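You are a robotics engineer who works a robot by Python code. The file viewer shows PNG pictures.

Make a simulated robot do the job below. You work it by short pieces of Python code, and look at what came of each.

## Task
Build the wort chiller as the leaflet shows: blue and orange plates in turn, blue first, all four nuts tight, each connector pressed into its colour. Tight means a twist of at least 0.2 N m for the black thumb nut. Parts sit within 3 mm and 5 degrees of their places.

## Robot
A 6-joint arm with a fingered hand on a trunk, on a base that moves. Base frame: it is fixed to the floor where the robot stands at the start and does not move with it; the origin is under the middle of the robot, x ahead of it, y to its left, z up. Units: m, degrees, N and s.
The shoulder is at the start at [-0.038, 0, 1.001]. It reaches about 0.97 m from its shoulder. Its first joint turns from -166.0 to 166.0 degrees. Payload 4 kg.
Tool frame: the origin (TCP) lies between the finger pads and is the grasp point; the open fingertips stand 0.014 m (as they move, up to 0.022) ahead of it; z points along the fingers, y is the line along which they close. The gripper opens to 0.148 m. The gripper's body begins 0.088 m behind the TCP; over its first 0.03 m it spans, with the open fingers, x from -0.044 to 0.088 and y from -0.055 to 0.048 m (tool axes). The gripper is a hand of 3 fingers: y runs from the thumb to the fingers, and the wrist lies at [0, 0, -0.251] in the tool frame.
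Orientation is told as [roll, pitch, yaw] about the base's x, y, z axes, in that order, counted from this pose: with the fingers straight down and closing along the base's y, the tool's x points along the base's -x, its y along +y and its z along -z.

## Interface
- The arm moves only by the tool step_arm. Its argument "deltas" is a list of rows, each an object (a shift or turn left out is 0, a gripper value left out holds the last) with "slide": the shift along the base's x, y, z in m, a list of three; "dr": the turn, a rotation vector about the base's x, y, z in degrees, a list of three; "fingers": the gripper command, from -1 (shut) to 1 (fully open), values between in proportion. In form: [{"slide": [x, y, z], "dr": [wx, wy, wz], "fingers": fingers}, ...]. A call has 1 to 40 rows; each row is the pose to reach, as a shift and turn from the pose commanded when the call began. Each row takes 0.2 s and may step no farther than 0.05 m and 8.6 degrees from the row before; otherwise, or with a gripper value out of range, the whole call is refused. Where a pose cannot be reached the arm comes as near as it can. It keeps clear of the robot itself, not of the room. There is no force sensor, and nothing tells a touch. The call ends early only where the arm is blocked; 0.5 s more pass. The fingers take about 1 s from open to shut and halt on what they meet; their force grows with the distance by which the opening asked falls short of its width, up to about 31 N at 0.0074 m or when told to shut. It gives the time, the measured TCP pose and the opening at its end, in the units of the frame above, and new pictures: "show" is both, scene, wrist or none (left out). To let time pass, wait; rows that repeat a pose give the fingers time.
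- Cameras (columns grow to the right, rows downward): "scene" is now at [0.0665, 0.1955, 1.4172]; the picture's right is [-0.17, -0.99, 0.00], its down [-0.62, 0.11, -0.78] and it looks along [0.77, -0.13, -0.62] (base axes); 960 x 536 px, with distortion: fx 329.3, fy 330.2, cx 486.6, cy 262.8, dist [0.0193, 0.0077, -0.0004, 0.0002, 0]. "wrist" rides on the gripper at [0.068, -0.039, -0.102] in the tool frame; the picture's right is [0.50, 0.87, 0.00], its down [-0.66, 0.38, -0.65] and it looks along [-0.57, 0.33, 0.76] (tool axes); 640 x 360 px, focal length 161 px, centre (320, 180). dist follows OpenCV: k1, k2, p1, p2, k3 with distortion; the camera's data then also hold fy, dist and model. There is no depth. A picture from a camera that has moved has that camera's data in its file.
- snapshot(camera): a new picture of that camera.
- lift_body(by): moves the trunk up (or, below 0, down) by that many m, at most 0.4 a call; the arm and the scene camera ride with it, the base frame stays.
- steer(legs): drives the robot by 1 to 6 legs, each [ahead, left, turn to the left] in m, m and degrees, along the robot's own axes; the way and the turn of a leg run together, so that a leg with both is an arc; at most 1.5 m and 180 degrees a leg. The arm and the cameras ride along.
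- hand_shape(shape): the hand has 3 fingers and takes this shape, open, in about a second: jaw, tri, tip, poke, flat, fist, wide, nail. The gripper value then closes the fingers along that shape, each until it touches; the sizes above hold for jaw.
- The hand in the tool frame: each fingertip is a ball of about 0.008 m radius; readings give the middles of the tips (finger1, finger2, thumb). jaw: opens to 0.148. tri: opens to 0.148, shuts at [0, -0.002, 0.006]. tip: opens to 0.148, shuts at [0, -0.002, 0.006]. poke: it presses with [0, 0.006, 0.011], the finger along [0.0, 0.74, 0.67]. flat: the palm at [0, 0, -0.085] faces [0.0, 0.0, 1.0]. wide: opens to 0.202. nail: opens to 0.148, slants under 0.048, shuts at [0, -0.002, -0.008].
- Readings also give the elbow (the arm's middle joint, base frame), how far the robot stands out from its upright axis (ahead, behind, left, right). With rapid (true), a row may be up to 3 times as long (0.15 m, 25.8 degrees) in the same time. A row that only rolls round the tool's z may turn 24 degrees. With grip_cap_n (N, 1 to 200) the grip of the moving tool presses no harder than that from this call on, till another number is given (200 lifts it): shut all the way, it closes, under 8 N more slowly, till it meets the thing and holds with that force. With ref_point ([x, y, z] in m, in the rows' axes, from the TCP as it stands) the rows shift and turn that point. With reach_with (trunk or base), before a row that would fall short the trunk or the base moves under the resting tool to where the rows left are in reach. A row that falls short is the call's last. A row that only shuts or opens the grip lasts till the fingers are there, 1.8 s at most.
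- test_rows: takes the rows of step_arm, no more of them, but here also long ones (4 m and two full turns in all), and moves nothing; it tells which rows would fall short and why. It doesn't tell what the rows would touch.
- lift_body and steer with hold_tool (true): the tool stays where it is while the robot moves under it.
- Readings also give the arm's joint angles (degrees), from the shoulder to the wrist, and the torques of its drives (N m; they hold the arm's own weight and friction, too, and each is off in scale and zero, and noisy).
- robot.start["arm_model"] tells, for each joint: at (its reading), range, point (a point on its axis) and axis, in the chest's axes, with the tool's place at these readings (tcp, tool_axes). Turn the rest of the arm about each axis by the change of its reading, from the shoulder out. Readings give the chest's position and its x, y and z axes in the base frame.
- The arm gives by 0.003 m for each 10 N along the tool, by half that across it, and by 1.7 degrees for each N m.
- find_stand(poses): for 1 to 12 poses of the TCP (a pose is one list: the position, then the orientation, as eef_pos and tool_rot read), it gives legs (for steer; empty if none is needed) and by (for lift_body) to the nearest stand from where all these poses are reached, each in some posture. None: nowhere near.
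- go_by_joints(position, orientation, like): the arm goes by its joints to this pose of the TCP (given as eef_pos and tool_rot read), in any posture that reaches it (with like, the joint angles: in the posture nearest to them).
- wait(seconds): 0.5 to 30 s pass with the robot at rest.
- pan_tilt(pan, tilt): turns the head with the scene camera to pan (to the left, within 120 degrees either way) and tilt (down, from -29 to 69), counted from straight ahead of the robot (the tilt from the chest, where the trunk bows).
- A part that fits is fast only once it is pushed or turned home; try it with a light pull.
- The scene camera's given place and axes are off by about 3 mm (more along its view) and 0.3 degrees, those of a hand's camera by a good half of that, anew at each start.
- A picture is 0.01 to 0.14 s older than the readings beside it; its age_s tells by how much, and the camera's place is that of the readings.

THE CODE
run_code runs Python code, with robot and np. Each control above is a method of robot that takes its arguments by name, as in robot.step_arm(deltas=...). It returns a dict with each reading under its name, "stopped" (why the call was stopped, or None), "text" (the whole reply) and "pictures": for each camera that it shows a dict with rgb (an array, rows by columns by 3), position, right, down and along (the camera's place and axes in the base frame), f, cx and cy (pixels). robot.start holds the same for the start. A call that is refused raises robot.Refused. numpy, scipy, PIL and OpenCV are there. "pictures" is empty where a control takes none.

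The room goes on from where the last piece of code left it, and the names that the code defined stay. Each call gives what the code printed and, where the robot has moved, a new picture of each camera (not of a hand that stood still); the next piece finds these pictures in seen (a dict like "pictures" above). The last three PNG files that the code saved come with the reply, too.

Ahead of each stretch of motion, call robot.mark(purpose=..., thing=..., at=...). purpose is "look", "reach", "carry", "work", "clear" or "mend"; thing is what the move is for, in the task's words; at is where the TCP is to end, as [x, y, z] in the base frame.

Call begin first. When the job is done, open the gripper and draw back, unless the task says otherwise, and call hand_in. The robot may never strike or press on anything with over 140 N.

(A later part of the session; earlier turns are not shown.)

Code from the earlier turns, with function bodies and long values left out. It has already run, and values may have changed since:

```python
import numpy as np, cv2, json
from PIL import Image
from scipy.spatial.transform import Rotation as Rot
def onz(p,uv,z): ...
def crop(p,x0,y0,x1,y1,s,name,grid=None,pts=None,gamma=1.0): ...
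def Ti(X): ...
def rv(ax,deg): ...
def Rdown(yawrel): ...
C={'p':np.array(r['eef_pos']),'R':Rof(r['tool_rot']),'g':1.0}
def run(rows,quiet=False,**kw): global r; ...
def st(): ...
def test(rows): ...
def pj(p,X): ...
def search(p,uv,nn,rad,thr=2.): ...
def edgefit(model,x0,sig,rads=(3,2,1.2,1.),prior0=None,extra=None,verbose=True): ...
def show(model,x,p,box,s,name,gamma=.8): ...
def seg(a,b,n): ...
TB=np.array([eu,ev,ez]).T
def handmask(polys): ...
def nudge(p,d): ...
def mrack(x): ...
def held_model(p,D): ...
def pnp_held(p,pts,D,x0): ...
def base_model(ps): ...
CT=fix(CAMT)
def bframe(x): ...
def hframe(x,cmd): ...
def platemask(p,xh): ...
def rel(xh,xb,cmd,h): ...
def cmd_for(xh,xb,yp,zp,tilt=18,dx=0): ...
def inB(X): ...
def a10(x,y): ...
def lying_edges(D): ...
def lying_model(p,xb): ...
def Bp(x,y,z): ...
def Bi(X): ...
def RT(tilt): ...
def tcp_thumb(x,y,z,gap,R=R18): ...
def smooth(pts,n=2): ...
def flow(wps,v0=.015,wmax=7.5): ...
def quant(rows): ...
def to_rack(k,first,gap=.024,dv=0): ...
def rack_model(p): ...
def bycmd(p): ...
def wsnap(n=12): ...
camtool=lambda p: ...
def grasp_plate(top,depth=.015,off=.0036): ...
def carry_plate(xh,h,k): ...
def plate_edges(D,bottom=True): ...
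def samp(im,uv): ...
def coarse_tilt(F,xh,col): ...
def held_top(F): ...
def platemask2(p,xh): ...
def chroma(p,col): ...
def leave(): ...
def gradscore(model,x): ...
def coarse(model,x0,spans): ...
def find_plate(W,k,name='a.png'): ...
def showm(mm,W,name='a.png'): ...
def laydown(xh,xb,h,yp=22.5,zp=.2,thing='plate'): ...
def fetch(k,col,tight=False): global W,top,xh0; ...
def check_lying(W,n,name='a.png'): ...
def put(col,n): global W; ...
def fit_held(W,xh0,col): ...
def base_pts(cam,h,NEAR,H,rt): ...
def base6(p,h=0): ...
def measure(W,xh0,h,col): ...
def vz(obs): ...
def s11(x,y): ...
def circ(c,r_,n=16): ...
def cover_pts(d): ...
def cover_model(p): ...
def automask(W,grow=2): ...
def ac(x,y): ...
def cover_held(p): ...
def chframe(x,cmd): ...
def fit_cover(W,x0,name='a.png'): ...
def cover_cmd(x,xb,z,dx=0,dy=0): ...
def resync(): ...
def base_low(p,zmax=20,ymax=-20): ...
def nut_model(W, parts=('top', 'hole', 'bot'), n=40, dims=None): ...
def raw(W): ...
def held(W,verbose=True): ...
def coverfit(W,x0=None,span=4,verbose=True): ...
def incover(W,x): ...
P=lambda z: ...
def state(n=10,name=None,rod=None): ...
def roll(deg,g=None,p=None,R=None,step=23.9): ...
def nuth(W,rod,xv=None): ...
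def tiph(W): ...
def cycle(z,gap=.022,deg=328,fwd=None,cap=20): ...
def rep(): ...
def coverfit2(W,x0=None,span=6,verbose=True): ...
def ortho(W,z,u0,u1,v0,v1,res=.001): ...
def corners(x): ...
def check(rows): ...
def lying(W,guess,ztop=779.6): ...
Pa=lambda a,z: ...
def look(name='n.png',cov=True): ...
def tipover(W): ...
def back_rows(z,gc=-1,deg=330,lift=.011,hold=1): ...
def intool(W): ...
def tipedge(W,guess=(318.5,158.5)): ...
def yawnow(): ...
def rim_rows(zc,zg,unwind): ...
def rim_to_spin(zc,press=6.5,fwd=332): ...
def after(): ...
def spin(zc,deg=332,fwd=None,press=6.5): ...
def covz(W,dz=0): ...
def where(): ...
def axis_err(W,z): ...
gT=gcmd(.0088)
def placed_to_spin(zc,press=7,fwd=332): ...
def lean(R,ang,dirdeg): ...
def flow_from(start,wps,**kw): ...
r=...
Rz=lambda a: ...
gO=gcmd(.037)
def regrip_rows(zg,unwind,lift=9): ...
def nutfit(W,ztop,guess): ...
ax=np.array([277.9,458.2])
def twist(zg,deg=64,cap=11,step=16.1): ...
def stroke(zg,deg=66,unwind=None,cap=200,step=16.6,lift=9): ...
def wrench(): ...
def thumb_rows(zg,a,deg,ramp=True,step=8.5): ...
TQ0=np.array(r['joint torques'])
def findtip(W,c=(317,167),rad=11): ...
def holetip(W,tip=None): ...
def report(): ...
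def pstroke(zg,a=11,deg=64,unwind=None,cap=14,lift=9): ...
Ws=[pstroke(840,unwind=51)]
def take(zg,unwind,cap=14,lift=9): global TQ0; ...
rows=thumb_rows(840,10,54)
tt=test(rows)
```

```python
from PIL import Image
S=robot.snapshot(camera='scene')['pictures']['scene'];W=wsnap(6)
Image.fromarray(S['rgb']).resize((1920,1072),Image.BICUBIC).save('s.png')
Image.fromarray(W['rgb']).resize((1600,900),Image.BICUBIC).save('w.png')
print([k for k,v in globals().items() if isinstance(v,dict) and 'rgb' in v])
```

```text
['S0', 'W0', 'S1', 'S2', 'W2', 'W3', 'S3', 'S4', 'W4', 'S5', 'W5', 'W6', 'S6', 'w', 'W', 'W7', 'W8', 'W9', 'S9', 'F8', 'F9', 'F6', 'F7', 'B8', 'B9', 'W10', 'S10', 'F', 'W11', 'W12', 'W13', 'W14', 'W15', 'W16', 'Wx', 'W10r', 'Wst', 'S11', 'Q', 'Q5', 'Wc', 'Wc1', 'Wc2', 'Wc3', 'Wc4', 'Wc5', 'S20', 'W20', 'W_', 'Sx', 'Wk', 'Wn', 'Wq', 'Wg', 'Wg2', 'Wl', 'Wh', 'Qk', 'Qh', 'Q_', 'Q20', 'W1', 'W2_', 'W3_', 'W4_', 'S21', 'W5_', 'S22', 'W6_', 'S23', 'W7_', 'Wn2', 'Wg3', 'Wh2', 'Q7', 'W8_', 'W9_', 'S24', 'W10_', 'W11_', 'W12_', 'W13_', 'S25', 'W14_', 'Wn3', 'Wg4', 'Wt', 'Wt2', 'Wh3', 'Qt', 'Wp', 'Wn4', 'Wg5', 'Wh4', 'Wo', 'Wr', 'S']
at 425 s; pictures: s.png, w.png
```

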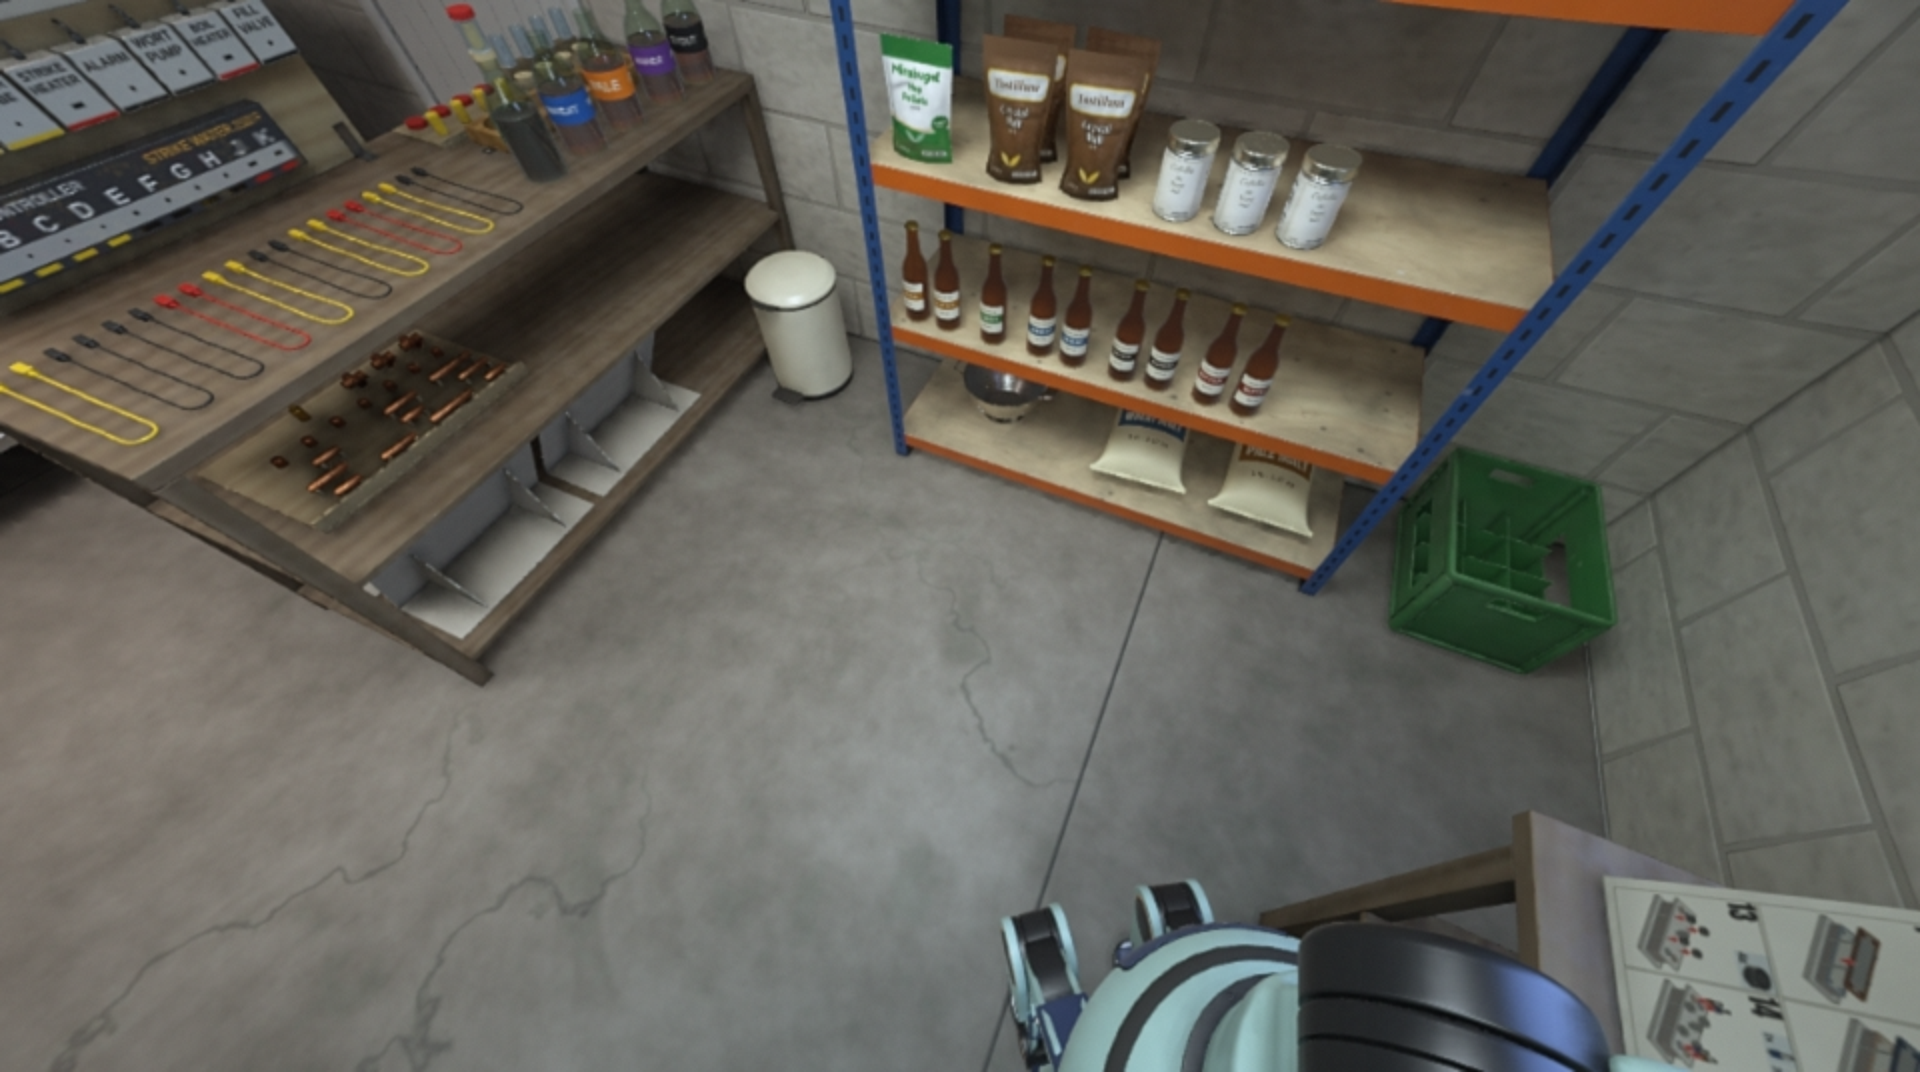

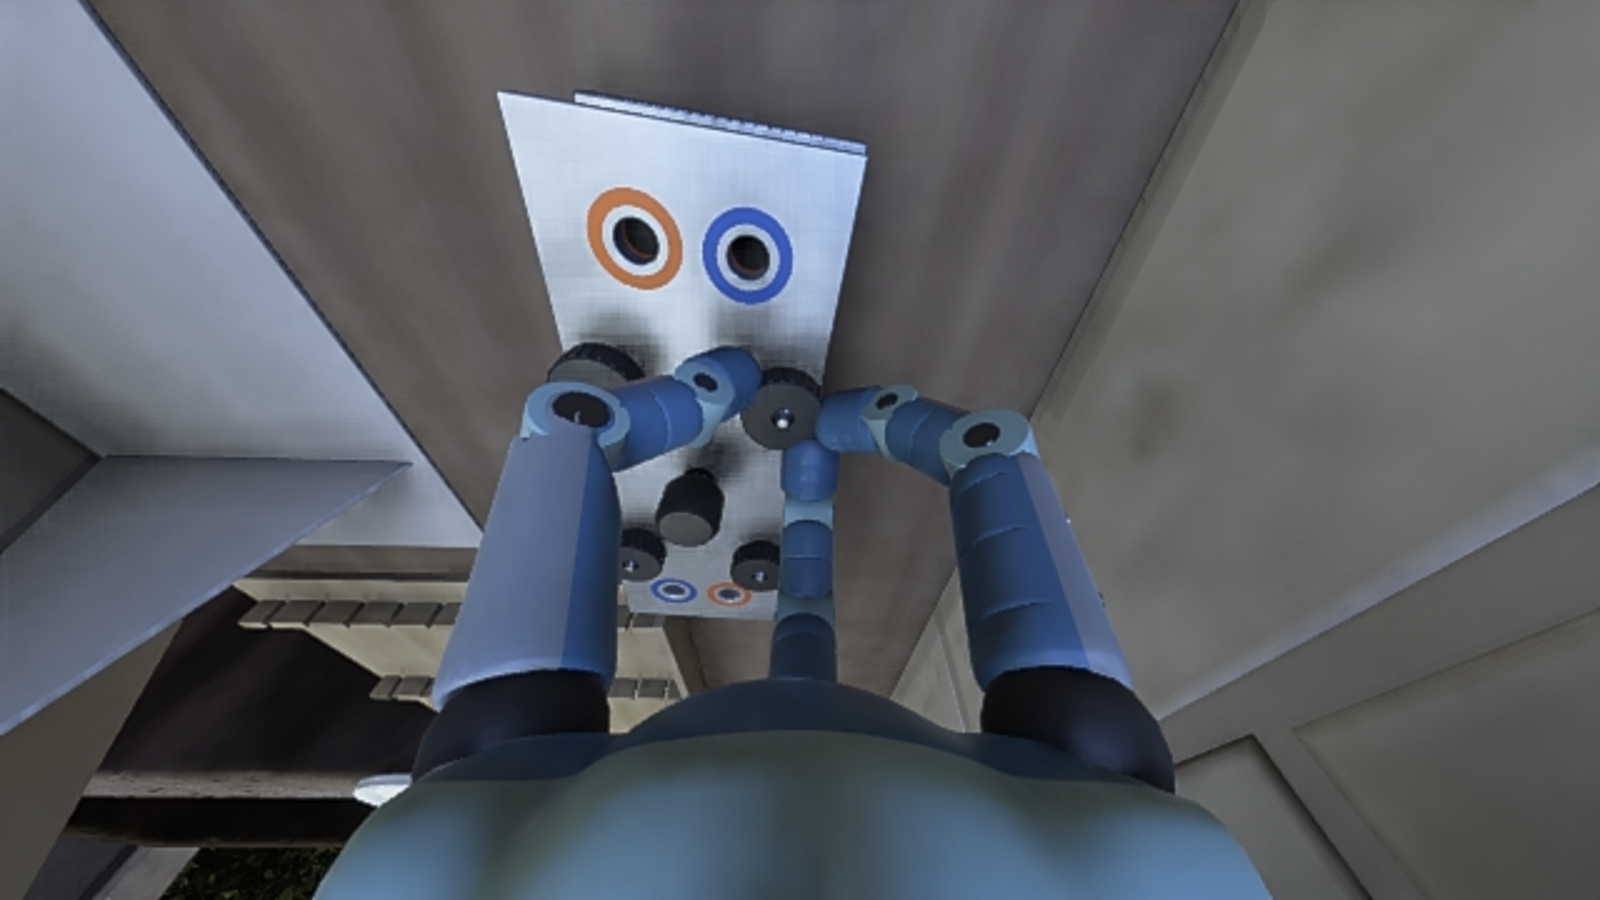

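```python
AX={'FL':np.array([277.9,458.2]),'FR':np.array([369.2,450.2]),'NR':np.array([363.0,392.2]),'NL':np.array([273.4,401.9])}
TQS={'FL':TQ0.copy()}
def hop(name,yaw,zg,zt=872,g=None):
    """let go of this nut, go over the knob and come down round the next one, fingers open"""
    global ax
    g=gO if g is None else g
    p0,R0_=C['p'],C['R'];z0=p0[2]*1e3;pc=P(z0);rows=[]
    if np.linalg.norm((p0-pc)[:2])>.003: rows.append((pc,R0_,C['g']))
    rows+=[(pc,R0_,gO)]
    Rn=Rdown(yaw);a=AX[name]
    d=Rot.from_matrix(Rn@R0_.T).as_rotvec(degrees=True)[2]
    Ri=lambda f:rv([0,0,1],d*f)@R0_
    wps=[(P(z0+9),Ri(.06),gO,.012),(P(zt),Ri(.25),gO,.02,.012),(Pa(a,zt),Ri(.9),g,.025,.012),(Pa(a,zg+12),Rn,g,.012),(Pa(a,zg),Rn,g,.007)]
    rows+=flow_from((pc,R0_,gO),wps,v0=.008,wmax=8.3)
    ax=a.copy();return rows
print(np.round(Rdown(241)-C['R'],3))
rows=hop('FR',300,840.2)
for p_,R_,g_ in rows: print((Ti(p_)*1e3).round(1),round((np.degrees(np.arctan2(R_[1,1],R_[0,1]))-90-46.6)%360,1),round(g_,2))
```

```text
[[ 0. -0.  0.]
 [-0. -0.  0.]
 [ 0.  0.  0.]]
[277.9 458.2 840. ] 241.0 -1
[277.9 458.2 840. ] 241.0 -0.5
[277.9 458.2 849.3] 244.8 -0.5
[278.1 458.2 862.5] 251.2 -0.5
[286.  457.5 871.6] 259.0 -0.5
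[304.1 455.9 872. ] 266.7 -0.5
[322.6 454.3 872. ] 274.5 -0.5
[341.1 452.7 872. ] 282.3 -0.5
[359.5 451.1 871.8] 290.1 -0.5
[369.2 450.2 860.9] 297.4 -0.5
[369.2 450.2 848.2] 299.9 -0.5
[369.2 450.2 840.2] 300.0 -0.5
at 425 s; pictures: none, as the robot has not moved
```

```python
ax=AX['FL'].copy()
robot.mark(purpose='reach',thing='black thumb nut (far right)',at=[float(x) for x in Pa(AX['FR'],840.2)])
rows=hop('FR',300,840.2);run(rows)
W=wsnap(10);tip=findtip(W);X=onz(CT,tip,.0015)-[.0005,.0009,0];print(tip,X*1e3,(C['R']@[X[0],X[1],0])@TB*1e3,holetip(W,tip));rep()
Image.fromarray(W['rgb'][90:260,220:420]).resize((1400,1190),Image.BICUBIC).save('w.png')
```

```text
t 428.1 uvz [0.3721 0.4498 0.8409] err mm [ 2.9 -0.4  0.7] deg [-0.   0.2 -0. ] gap 0.0366 
  J [127.1, 74.9, 0.0, 43.0, 8.1, 68.0, -37.0] tq [1.37, -17.48, -0.27, -5.77, 0.01, -0.1, -0.06] 
  tips [[0.0232, 0.0126, 0.0065], [-0.0236, 0.0131, 0.006], [0.0001, -0.0265, 0.0057]]
[321.0378 168.7899] [2.011  1.1981 1.5   ] [-2.3406  0.032   0.    ] 5.65
t 428.1 J7 -37.0 tq [1.37, -17.48, -0.27, -5.77, 0.01, -0.1, -0.06] gap 0.0366 r [26.4 27.  26.5] ang [-1.  1.  0.] z [6.5 6.  5.7]
at 428 s; pictures: scene, wrist, w.png
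```

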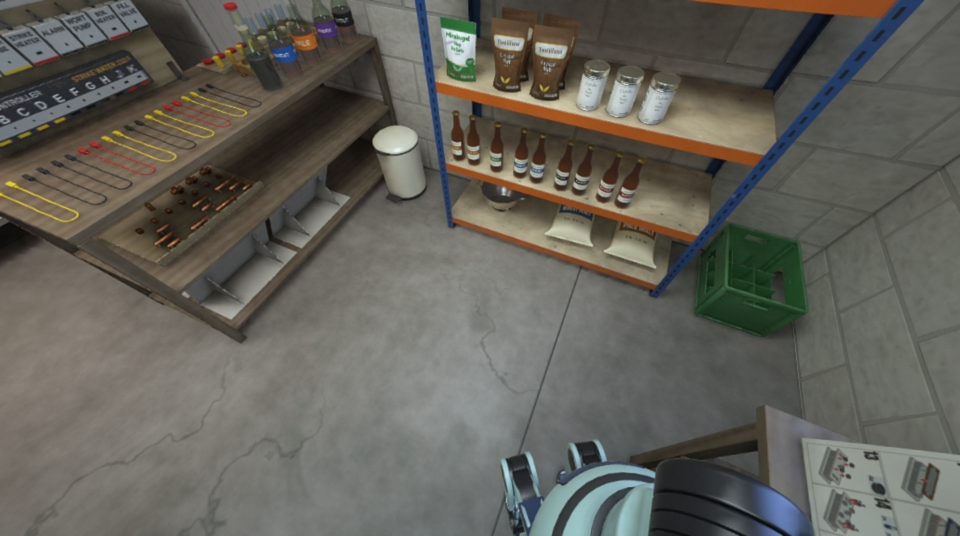

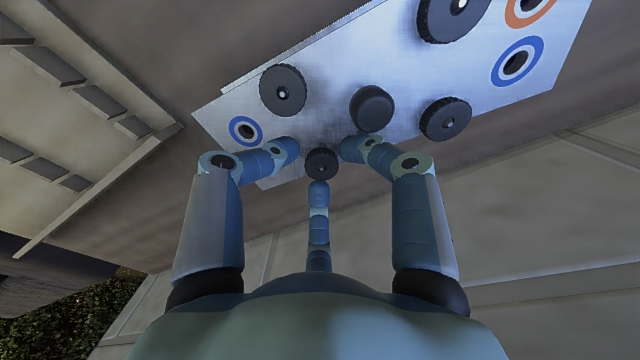

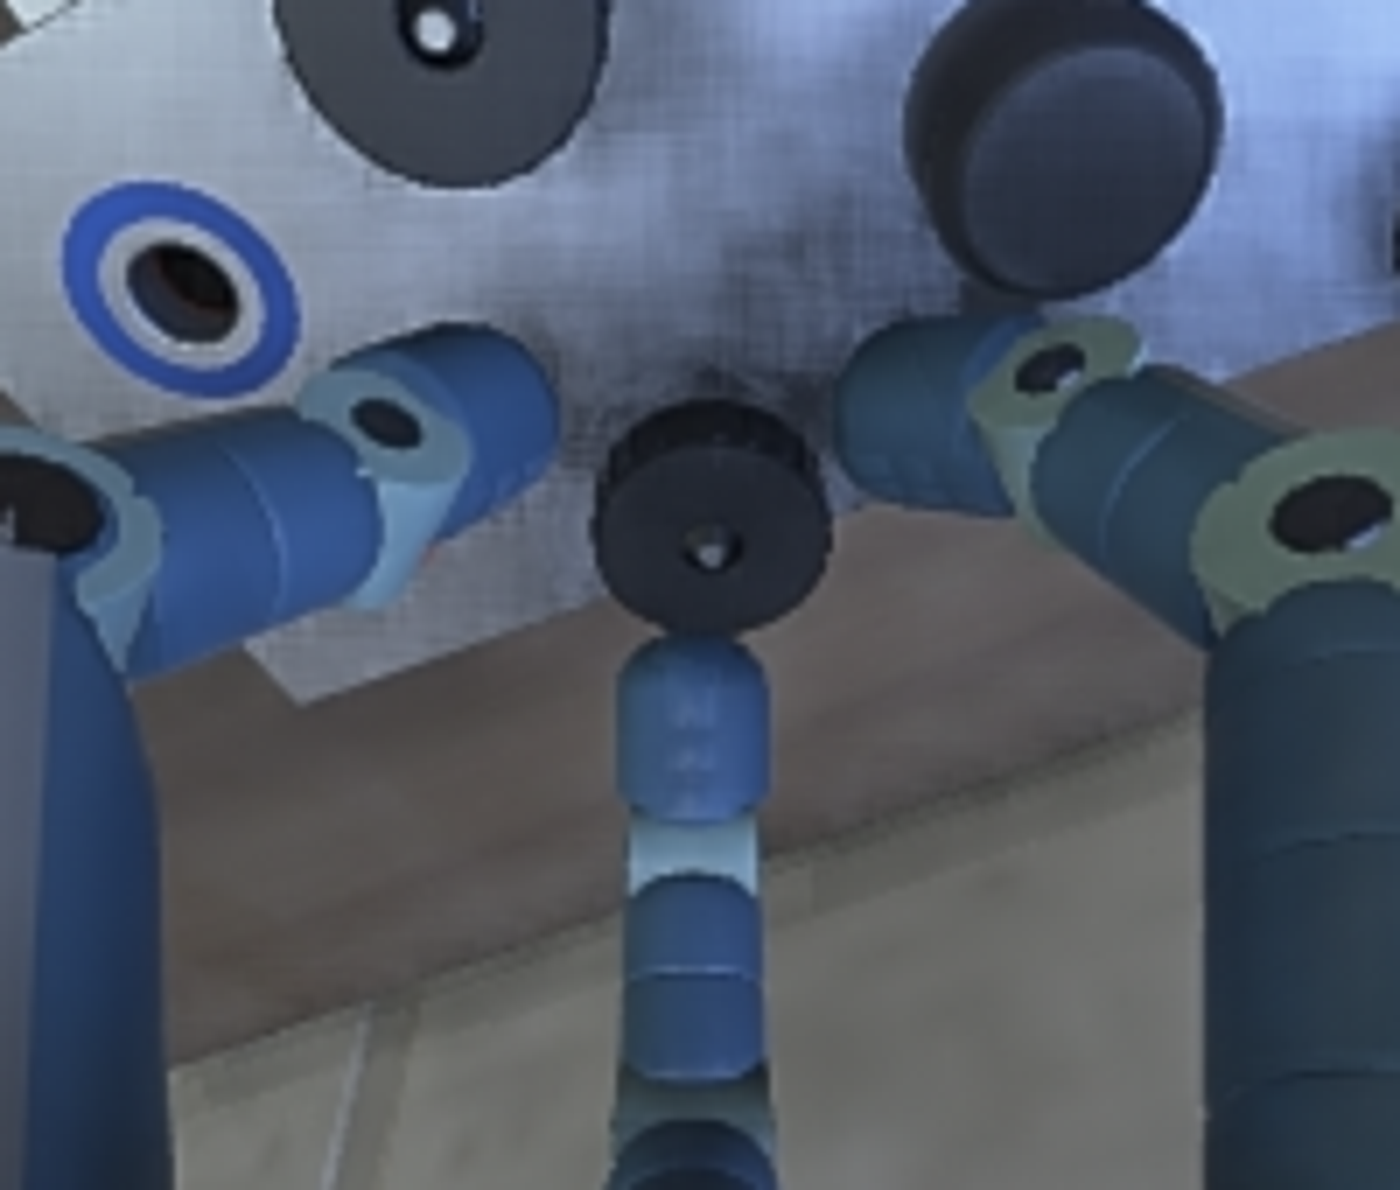

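```python
TQ0=np.array(r['joint torques']);TQS['FR']=TQ0.copy()
AX['FR']=np.array([369.3,450.0]);ax=AX['FR'].copy()
robot.mark(purpose='work',thing='black thumb nut (far right)',at=[float(x) for x in P(840)])
run([(P(840),C['R'],-1)],quiet=True,grip_cap_n=14);rep()
run(thumb_rows(840,7,60),quiet=True);W=report();st()
Image.fromarray(W['rgb'][90:260,220:420]).resize((1000,850),Image.BICUBIC).save('w.png')
```

```text
t 428.8 J7 -37.0 tq [2.33, -16.95, -0.34, -5.48, -0.02, -0.31, -0.16] gap 0.0218 r [21.8 18.4 18. ] ang [ 1. -0. -1.] z [6.2 5.9 5.6]
t 431.0 J7 22.8 tq [4.53, -18.8, -0.34, -9.2, -0.68, -3.38, 0.08] gap 0.0215 r [20.1 13.9 20.8] ang [-7. 10.  1.] z [5.1 4.7 5.7]
   F [ -4.7 -12.6   2.1] nut in tool [ 2.6 -2.5] J7 0.16 nut torque 0.12 hole-tip 5.9
t 431.0 uvz [0.3722 0.4515 0.8397] err mm [-0.6 -4.5 -0.3] deg [-0.7  0.   0.4] gap 0.0215 
  J [127.1, 76.4, 0.0, 39.9, 7.8, 70.1, 22.8] tq [4.53, -18.8, -0.34, -9.2, -0.68, -3.38, 0.08] 
  tips [[0.0185, 0.0079, 0.0051], [-0.0131, 0.0047, 0.0047], [0.0002, -0.0208, 0.0057]]
at 431 s; pictures: scene, wrist, w.png
```

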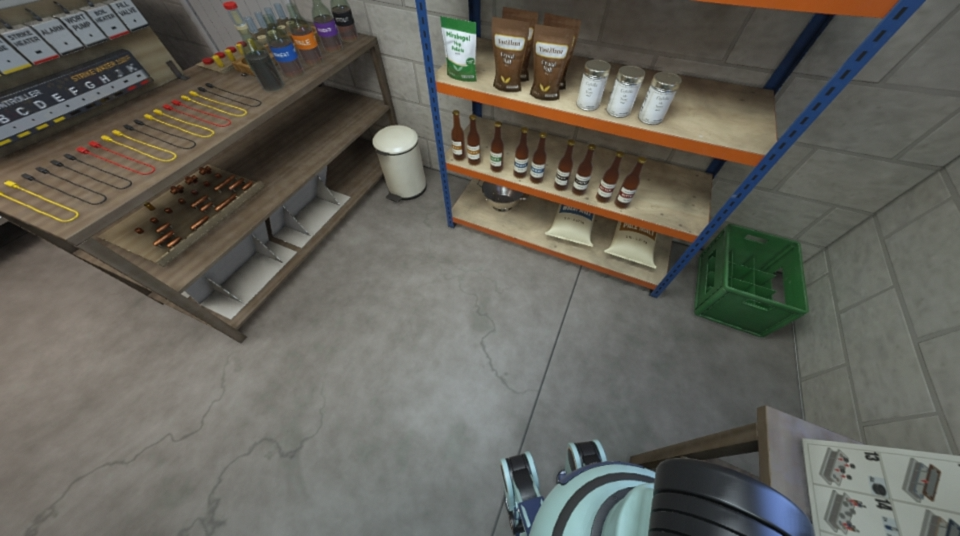

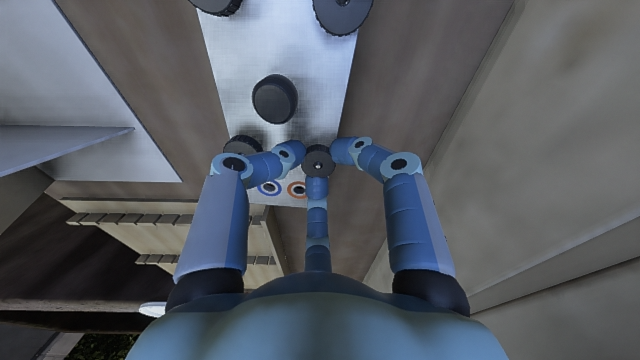

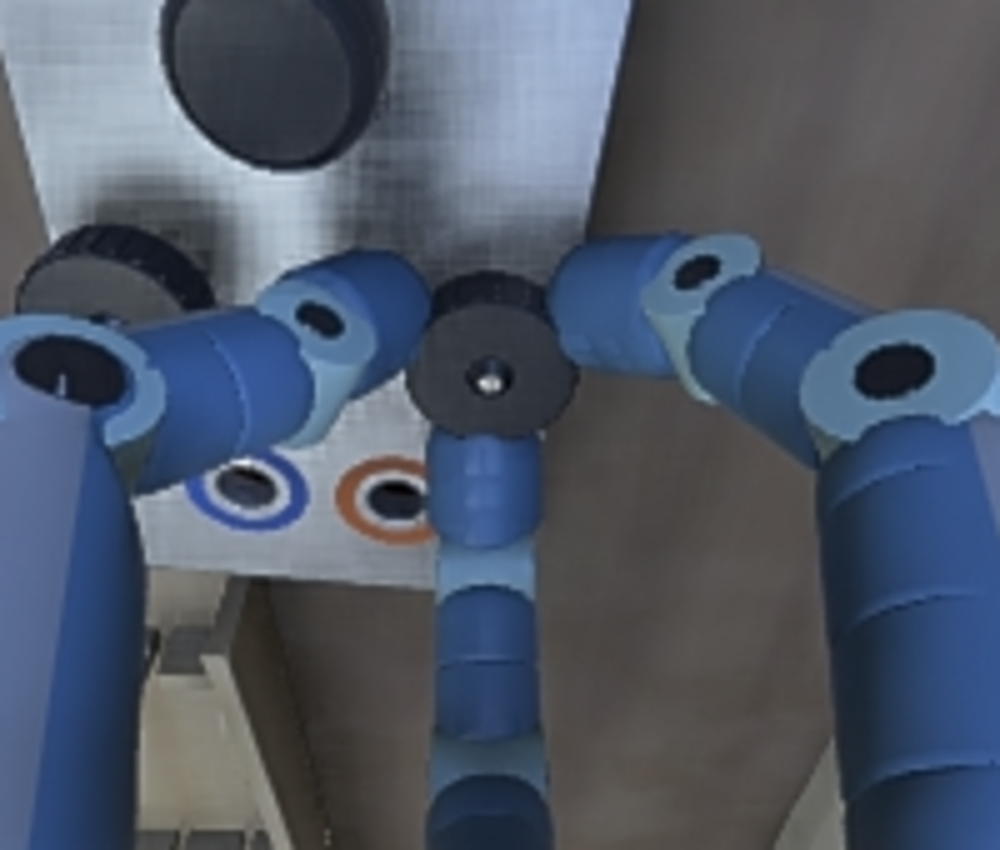

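```python
LOG={k:[] for k in AX}
def strokes(name,n,a=7,deg=62,zg=840,goal=.28,cap=14,first_unwind=None):
    for i in range(n):
        take(zg,deg if (i or first_unwind is None) else first_unwind,cap=cap)
        tp=np.array(r['fingertips'])*1e3;rr=np.hypot(tp[:,0],tp[:,1])
        if not(.019<r['finger_gap']<.025) or rr.max()>24: print('odd grip');return None
        run(thumb_rows(zg,a,deg,step=8.5),quiet=True);W=report();LOG[name].append(round(W['T'],2))
        if W['T']>=goal: break
    return W
W=strokes('FR',3,a=6,deg=59.5,first_unwind=60)
Image.fromarray(W['rgb'][90:260,220:420]).resize((1000,850),Image.BICUBIC).save('w.png')
```

```text
t 434.2 J7 -37.0 tq [2.3, -16.77, -0.31, -5.75, -0.16, 0.0, -0.16] gap 0.0245 r [21.6 19.1 19.3] ang [-1.  0. -2.] z [5.6 6.2 5.2]
t 436.2 J7 22.4 tq [3.58, -18.58, -0.3, -9.08, -0.39, -2.98, -0.05] gap 0.0229 r [18.5 15.4 19.8] ang [-8. 11. -1.] z [5.7 5.5 6.4]
   F [ -3.3 -11.2   1.8] nut in tool [ 1.5 -2.1] J7 0.03 nut torque 0.01 hole-tip 6.0
t 439.5 J7 -37.0 tq [2.04, -16.93, -0.28, -6.52, -0.05, -0.64, -0.09] gap 0.0214 r [20.3 18.1 16.1] ang [ 1.  1. -0.] z [5.6 5.  6.1]
t 441.6 J7 22.3 tq [4.56, -19.25, -0.26, -9.42, -0.87, -3.09, -0.07] gap 0.021 r [18.6 16.4 17.6] ang [-9.  5.  0.] z [5.5 5.5 5.5]
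   F [ -5.1 -11.4   0.9] nut in tool [ 2.1 -0.6] J7 0.01 nut torque -0.02 hole-tip 5.45
t 444.7 J7 -37.1 tq [2.76, -16.54, -0.35, -5.39, -0.32, 0.11, -0.14] gap 0.0207 r [21.3 20.4 19.7] ang [-3.  1. -1.] z [6.8 7.  5.7]
t 446.9 J7 22.3 tq [4.28, -17.6, -0.29, -7.19, -0.71, -2.16, -0.11] gap 0.0207 r [18.5 16.3 19.7] ang [-8. -1. -1.] z [6.2 6.1 5.7]
   F [-4.3 -7.6  2.4] nut in tool [ 1.5 -2.3] J7 -0.03 nut torque -0.04 hole-tip 6.05
at 447 s; pictures: scene, wrist, w.png
```

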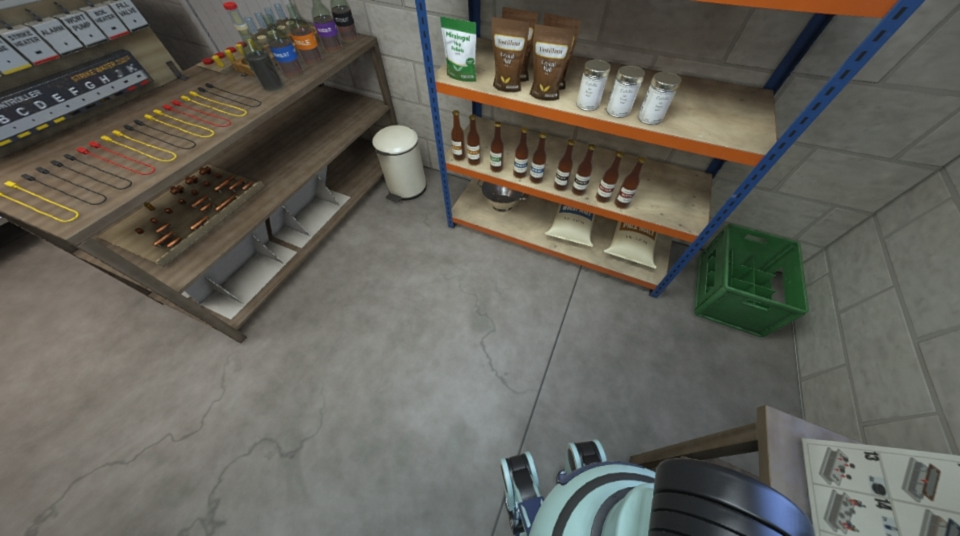

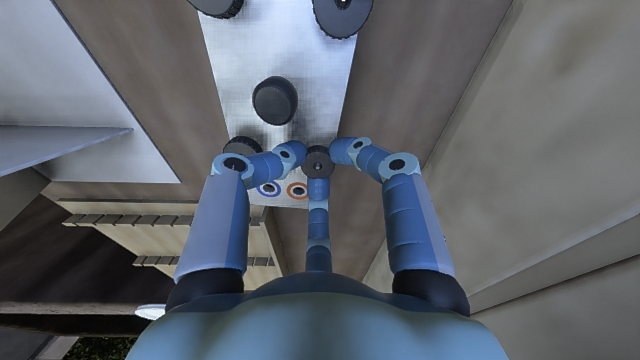

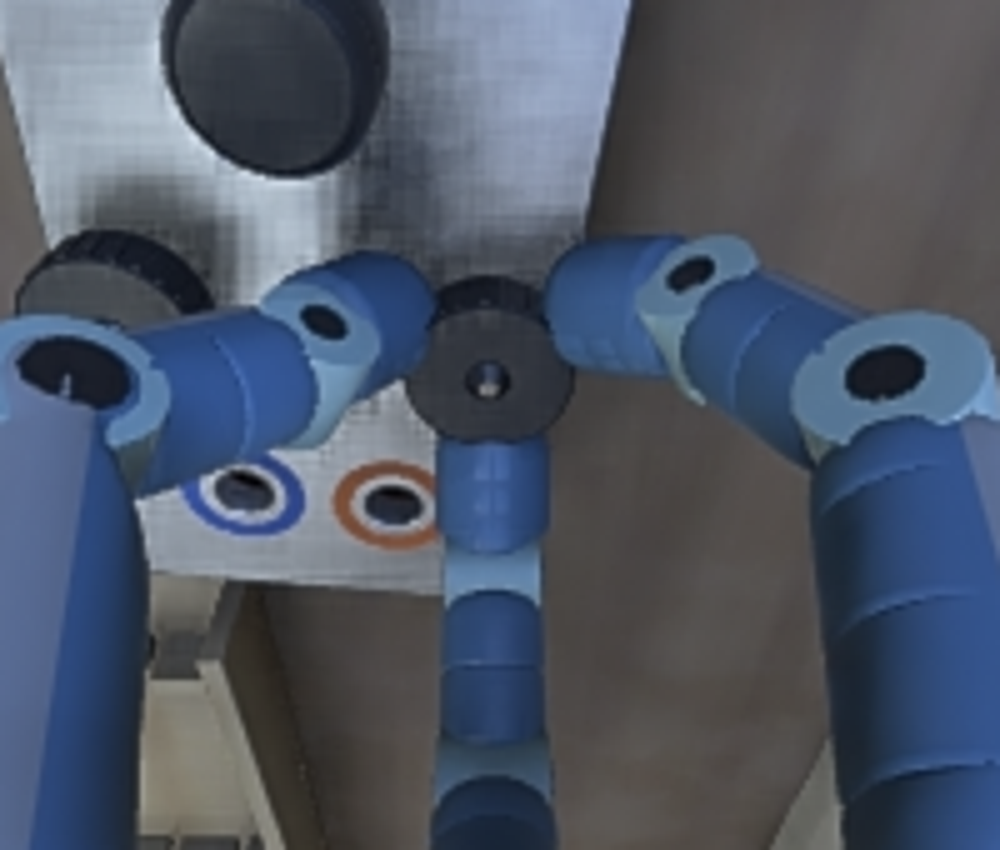

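```python
def rim_to_spin(zc,press=7,fwd=332):
    p0,R0_=C['p'],C['R'];pc=P(p0[2]*1e3);up=P(zc+4);tot=r['joint angles'][6]+166.5;rows=[]
    if np.linalg.norm((p0-pc)[:2])>.003: rows.append((pc,R0_,C['g']))
    rows+=[(pc,R0_,gO),((pc+up)/2,R0_,gO),(up,R0_@rv([0,0,1],-8),gO)]
    rows+=roll(-(tot-8),gT,up,rows[-1][1],step=23.95);Rn=R0_@rv([0,0,1],-tot);pn=P(zc-press)
    rows+=[(P(zc+1),Rn,gT),(pn,Rn,gT)];rows+=roll(fwd,gT,pn,Rn)
    run(rows,quiet=True);return after()
AX['FR']=np.array([369.0,450.0]);ax=AX['FR'].copy()
W,te=rim_to_spin(854.0)
st()
Image.fromarray(W['rgb'][90:260,220:420]).resize((1000,850),Image.BICUBIC).save('w.png')
```

```text
t 453.6 z 853.5 cam [1.2 0.1 5.5] J7 165.4 tq [1.23, -11.87, -0.31, -3.48, 0.07, -0.45, -0.01] tip-edge 14.75 [316.28 162.25] r [16.1 10.4 12.8] ang [ 0. -2. -3.]
t 453.6 uvz [0.3718 0.4488 0.8535] err mm [ 2.8 -1.2  6.5] deg [0.3 0.  0.5] gap 0.0105 
  J [127.1, 73.8, 0.0, 43.3, 7.9, 68.6, 165.4] tq [1.23, -11.87, -0.31, -3.48, 0.07, -0.45, -0.01] 
  tips [[0.0139, 0.0081, 0.0068], [-0.0088, 0.0056, 0.0053], [-0.0007, -0.0128, 0.0059]]
at 454 s; pictures: scene, wrist, w.png
```

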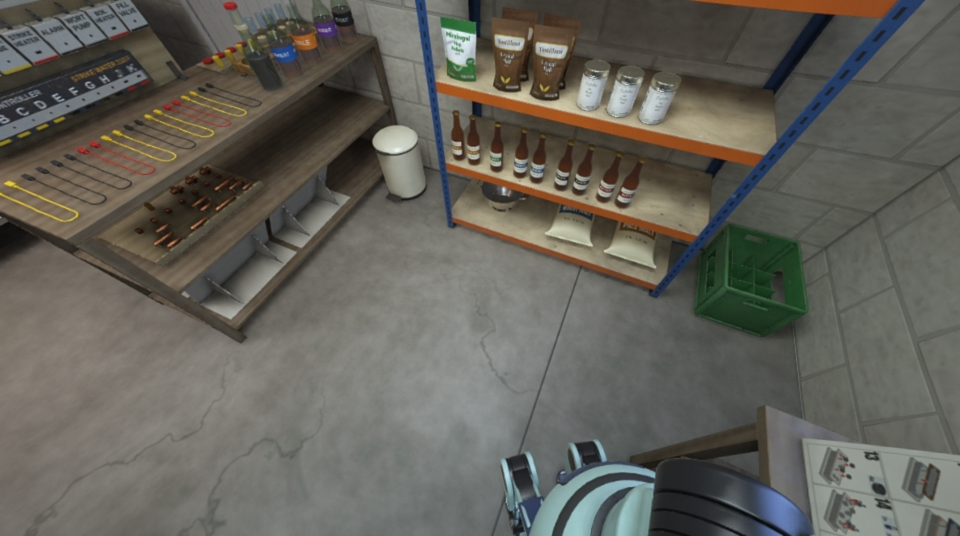

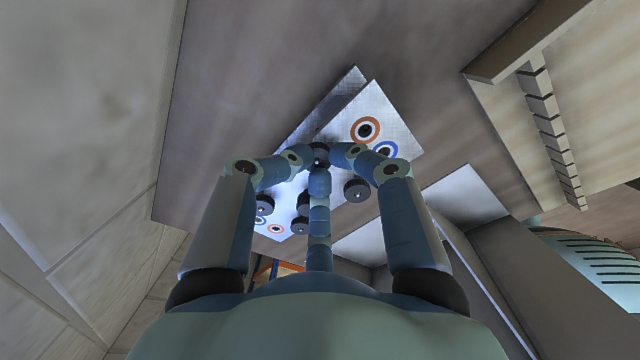

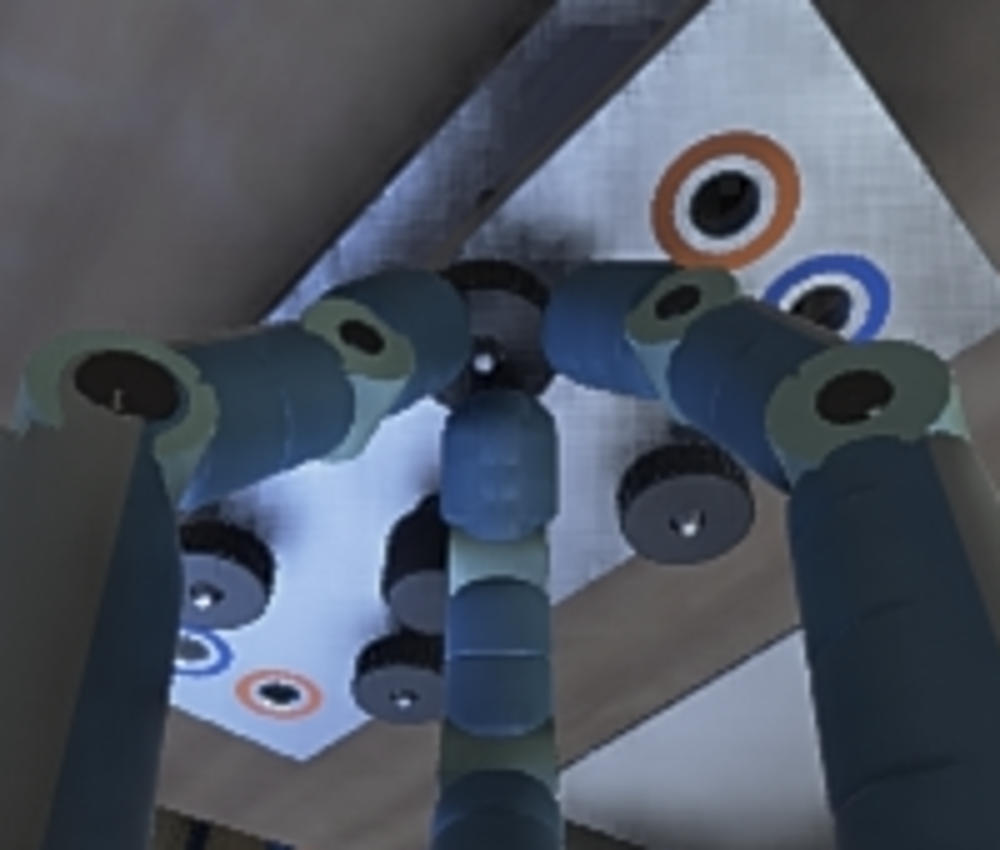

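```python
ax=np.array([366.8,450.6])
W,te=spin(853.5,press=7)
st()
Image.fromarray(W['rgb'][120:220,260:380]).resize((1080,900),Image.BICUBIC).save('w.png')
```

```text
t 460.5 z 854.1 cam [1.1 0.1 8.3] J7 166.1 tq [-0.99, -10.42, -0.29, -2.02, 0.74, 0.34, 0.03] tip-edge 13.21 [320.67 159.21] r [12.8 11.2 11.6] ang [-0.  2.  0.]
t 460.5 uvz [0.3704 0.4497 0.8541] err mm [ 3.6 -0.9  7.6] deg [ 0.  -0.3  0.3] gap 0.0083 
  J [126.8, 74.0, 0.0, 42.5, 7.5, 69.2, 166.1] tq [-0.99, -10.42, -0.29, -2.02, 0.74, 0.34, 0.03] 
  tips [[0.0111, 0.0064, 0.0052], [-0.0099, 0.0053, 0.0063], [0.0001, -0.0116, 0.0056]]
at 461 s; pictures: scene, wrist, w.png
```

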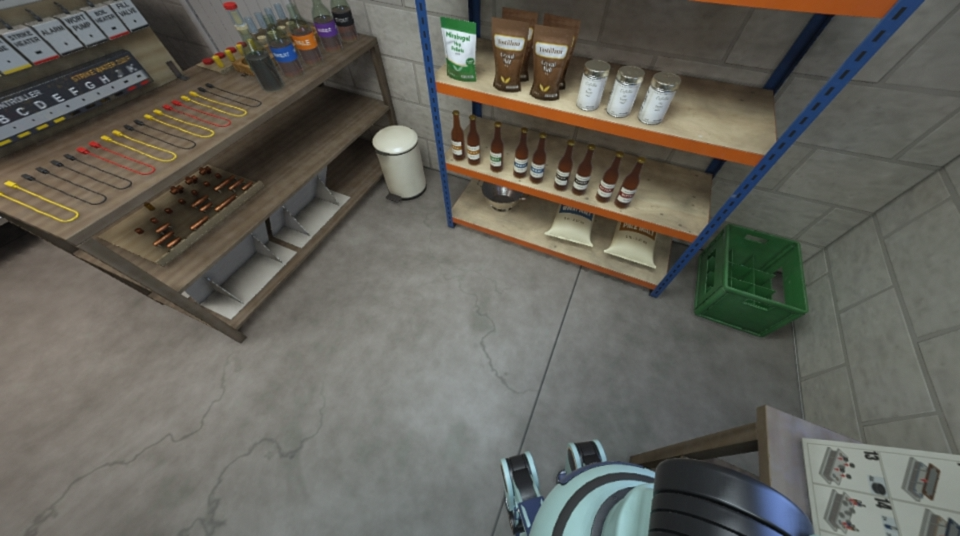

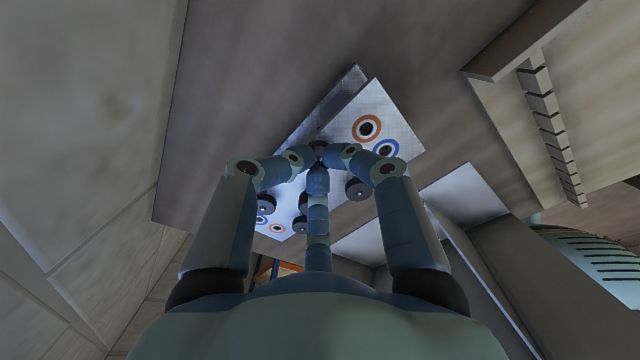

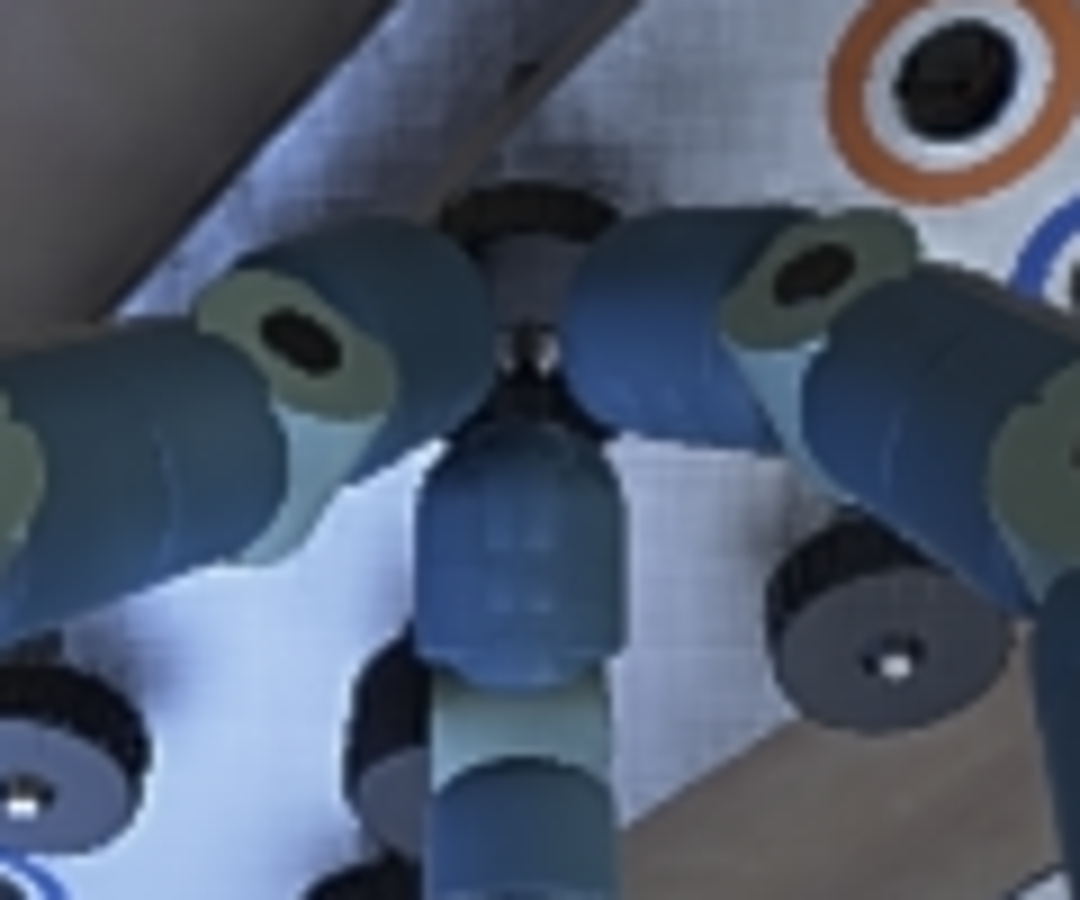

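```python
AX['FR']=np.array([368.6,450.2]);ax=AX['FR'].copy()
unw=(300-yawnow())%360;print(unw)
rows=rim_rows(853.5,840,unw)[:-1]
run(rows,quiet=True,grip_cap_n=14);rep();st()
W=wsnap(10);tip=findtip(W);print(tip,holetip(W,tip))
run(thumb_rows(840,7,59.5),quiet=True);W=report();LOG['FR'].append(round(W['T'],2))
Image.fromarray(W['rgb'][90:260,220:420]).resize((1000,850),Image.BICUBIC).save('w.png')
```

```text
202.7
t 464.2 J7 -36.8 tq [2.29, -16.81, -0.31, -5.59, -0.1, -0.1, -0.16] gap 0.0208 r [19.7 18.8 18.6] ang [-1. -2.  0.] z [6.  6.5 6.2]
t 464.2 uvz [0.3705 0.4508 0.8401] err mm [1.9 0.6 0.1] deg [-0.1  0.3 -0.1] gap 0.0208 
  J [127.0, 74.7, 0.0, 43.3, 8.3, 67.9, -36.8] tq [2.29, -16.81, -0.31, -5.59, -0.1, -0.1, -0.16] 
  tips [[0.0173, 0.0095, 0.006], [-0.0159, 0.0101, 0.0065], [0.0001, -0.0186, 0.0062]]
[319.6733 170.0314] 6.8
t 466.3 J7 21.6 tq [1.67, -19.44, -0.37, -9.47, 0.43, -3.0, 0.47] gap 0.0226 r [19.2 14.1 21. ] ang [-14.  -0.   0.] z [5.7 3.6 6.1]
   F [ -0.1 -11.7   1.1] nut in tool [ 3.2 -4. ] J7 0.55 nut torque 0.49 hole-tip 6.75
at 466 s; pictures: scene, wrist, w.png
```

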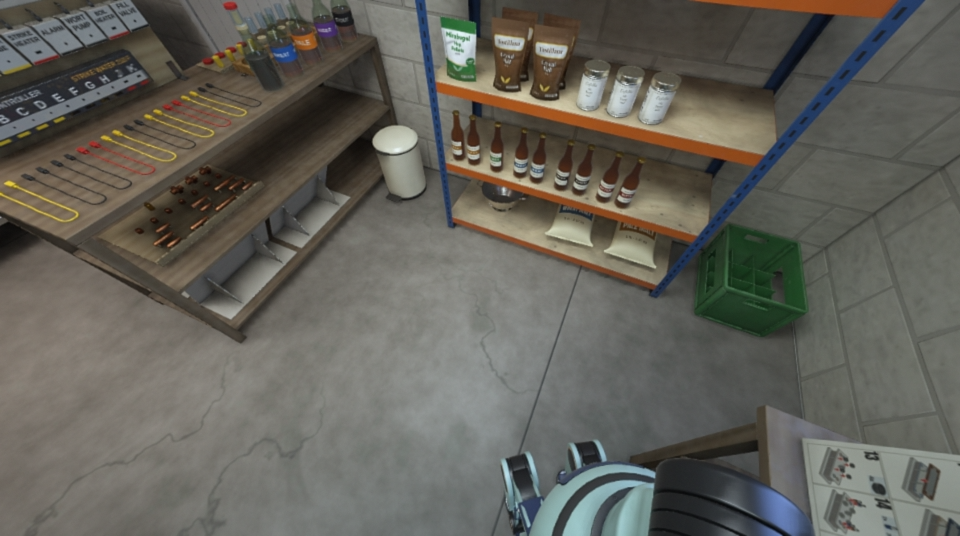

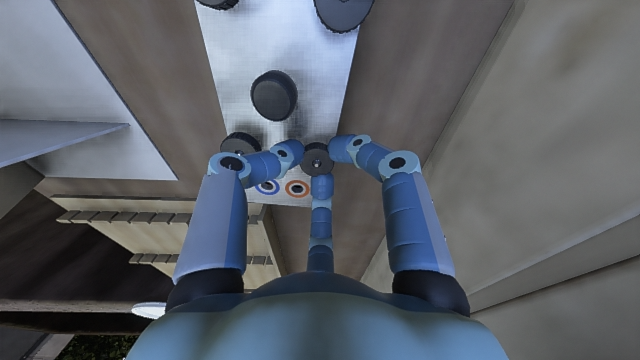

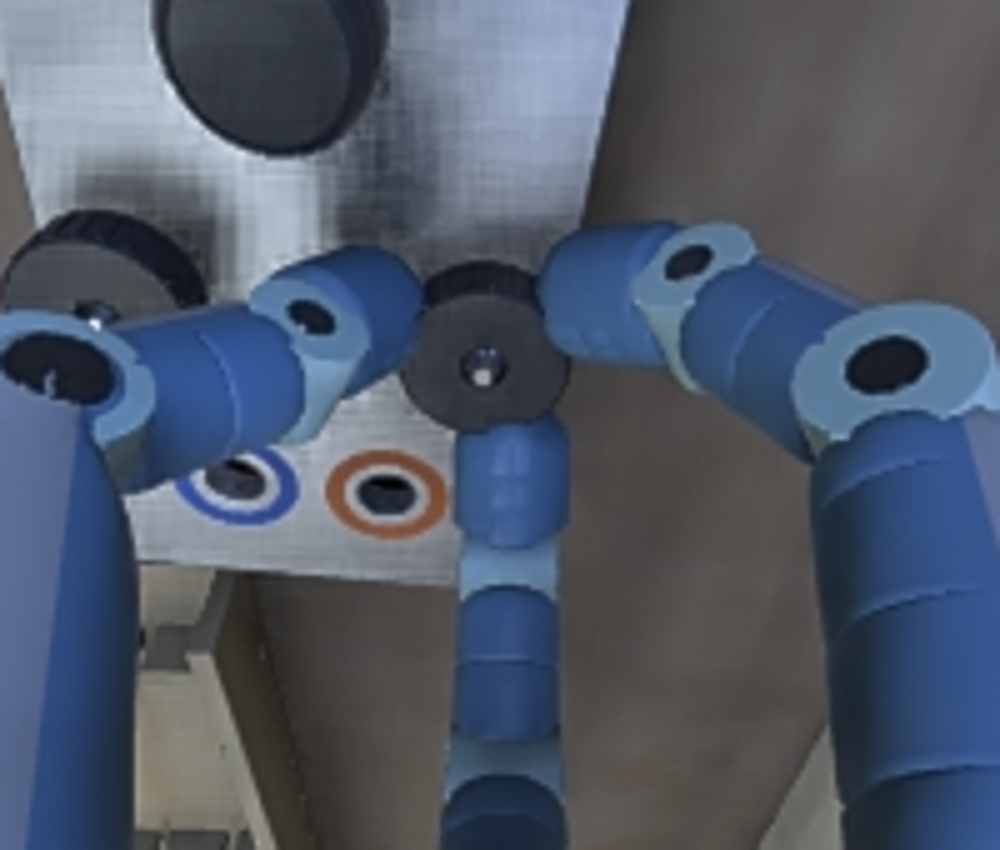

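```python
Wfr=W
robot.mark(purpose='reach',thing='black thumb nut (near right)',at=[float(x) for x in Pa(AX['NR'],840.2)])
def hop(name,yaw,zg,zt=866,g=None,turn=None):
    """let go of this nut, go over to the next one and come down round it, fingers open"""
    global ax
    g=gO if g is None else g
    p0,R0_=C['p'],C['R'];z0=p0[2]*1e3;pc=P(z0);rows=[]
    if np.linalg.norm((p0-pc)[:2])>.003: rows.append((pc,R0_,C['g']))
    rows+=[(pc,R0_,gO)]
    Rn=Rdown(yaw);a=AX[name]
    d=Rot.from_matrix(Rn@R0_.T).as_rotvec(degrees=True)[2]
    Ri=lambda f:rv([0,0,1],d*f)@R0_
    wps=[(P(z0+9),Ri(.06),gO,.012),(P(zt),Ri(.25),gO,.02,.012),(Pa(a,zt),Ri(.9),g,.025,.012),(Pa(a,zg+12),Rn,g,.012),(Pa(a,zg),Rn,g,.007)]
    rows+=flow_from((pc,R0_,gO),wps,v0=.008,wmax=8.3)
    ax=a.copy();return rows
AX['NR']=np.array([362.2,392.2])
rows=hop('NR',234.5,840.2,zt=870)
for p_,R_,g_ in rows: print((Ti(p_)*1e3).round(1),round((np.degrees(np.arctan2(R_[1,1],R_[0,1]))-90-46.6)%360,1),round(g_,2))
run(rows)
W=wsnap(16);tip=findtip(W);X=onz(CT,tip,.0015)-[.0005,.0009,0];print(tip,X*1e3,(C['R']@[X[0],X[1],0])@TB*1e3,holetip(W,tip));rep()
Image.fromarray(W['rgb'][90:260,220:420]).resize((1400,1190),Image.BICUBIC).save('w.png')
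```

```text
[368.6 450.2 840. ] 240.5 -1
[368.6 450.2 840. ] 240.5 -0.5
[368.6 450.2 849.7] 240.1 -0.5
[368.5 449.4 863.9] 239.3 -0.5
[366.6 432.5 870. ] 237.8 -0.5
[364.3 410.8 870. ] 236.4 -0.5
[362.2 392.4 862.4] 234.9 -0.5
[362.2 392.2 848.6] 234.5 -0.5
[362.2 392.2 840.2] 234.5 -0.5
t 469.2 uvz [0.3641 0.3919 0.8403] err mm [ 1.9 -0.3  0.1] deg [ 0.2 -0.   0.2] gap 0.0361 
  J [126.6, 62.6, 0.0, 68.5, 8.9, 54.6, 26.8] tq [1.87, -15.32, -0.33, -4.61, -0.01, 0.04, -0.15] 
  tips [[0.0233, 0.0129, 0.0064], [-0.0233, 0.0133, 0.0061], [-0.0001, -0.0267, 0.0066]]
[319.4677 168.5269] [ 1.6076 -0.0134  1.5   ] [-1.3166  0.9226  0.    ] 5.95
t 469.2 J7 26.8 tq [1.87, -15.32, -0.33, -4.61, -0.01, 0.04, -0.15] gap 0.0361 r [26.6 26.8 26.7] ang [-1.  0. -0.] z [6.4 6.1 6.6]
at 469 s; pictures: scene, wrist, w.png
```

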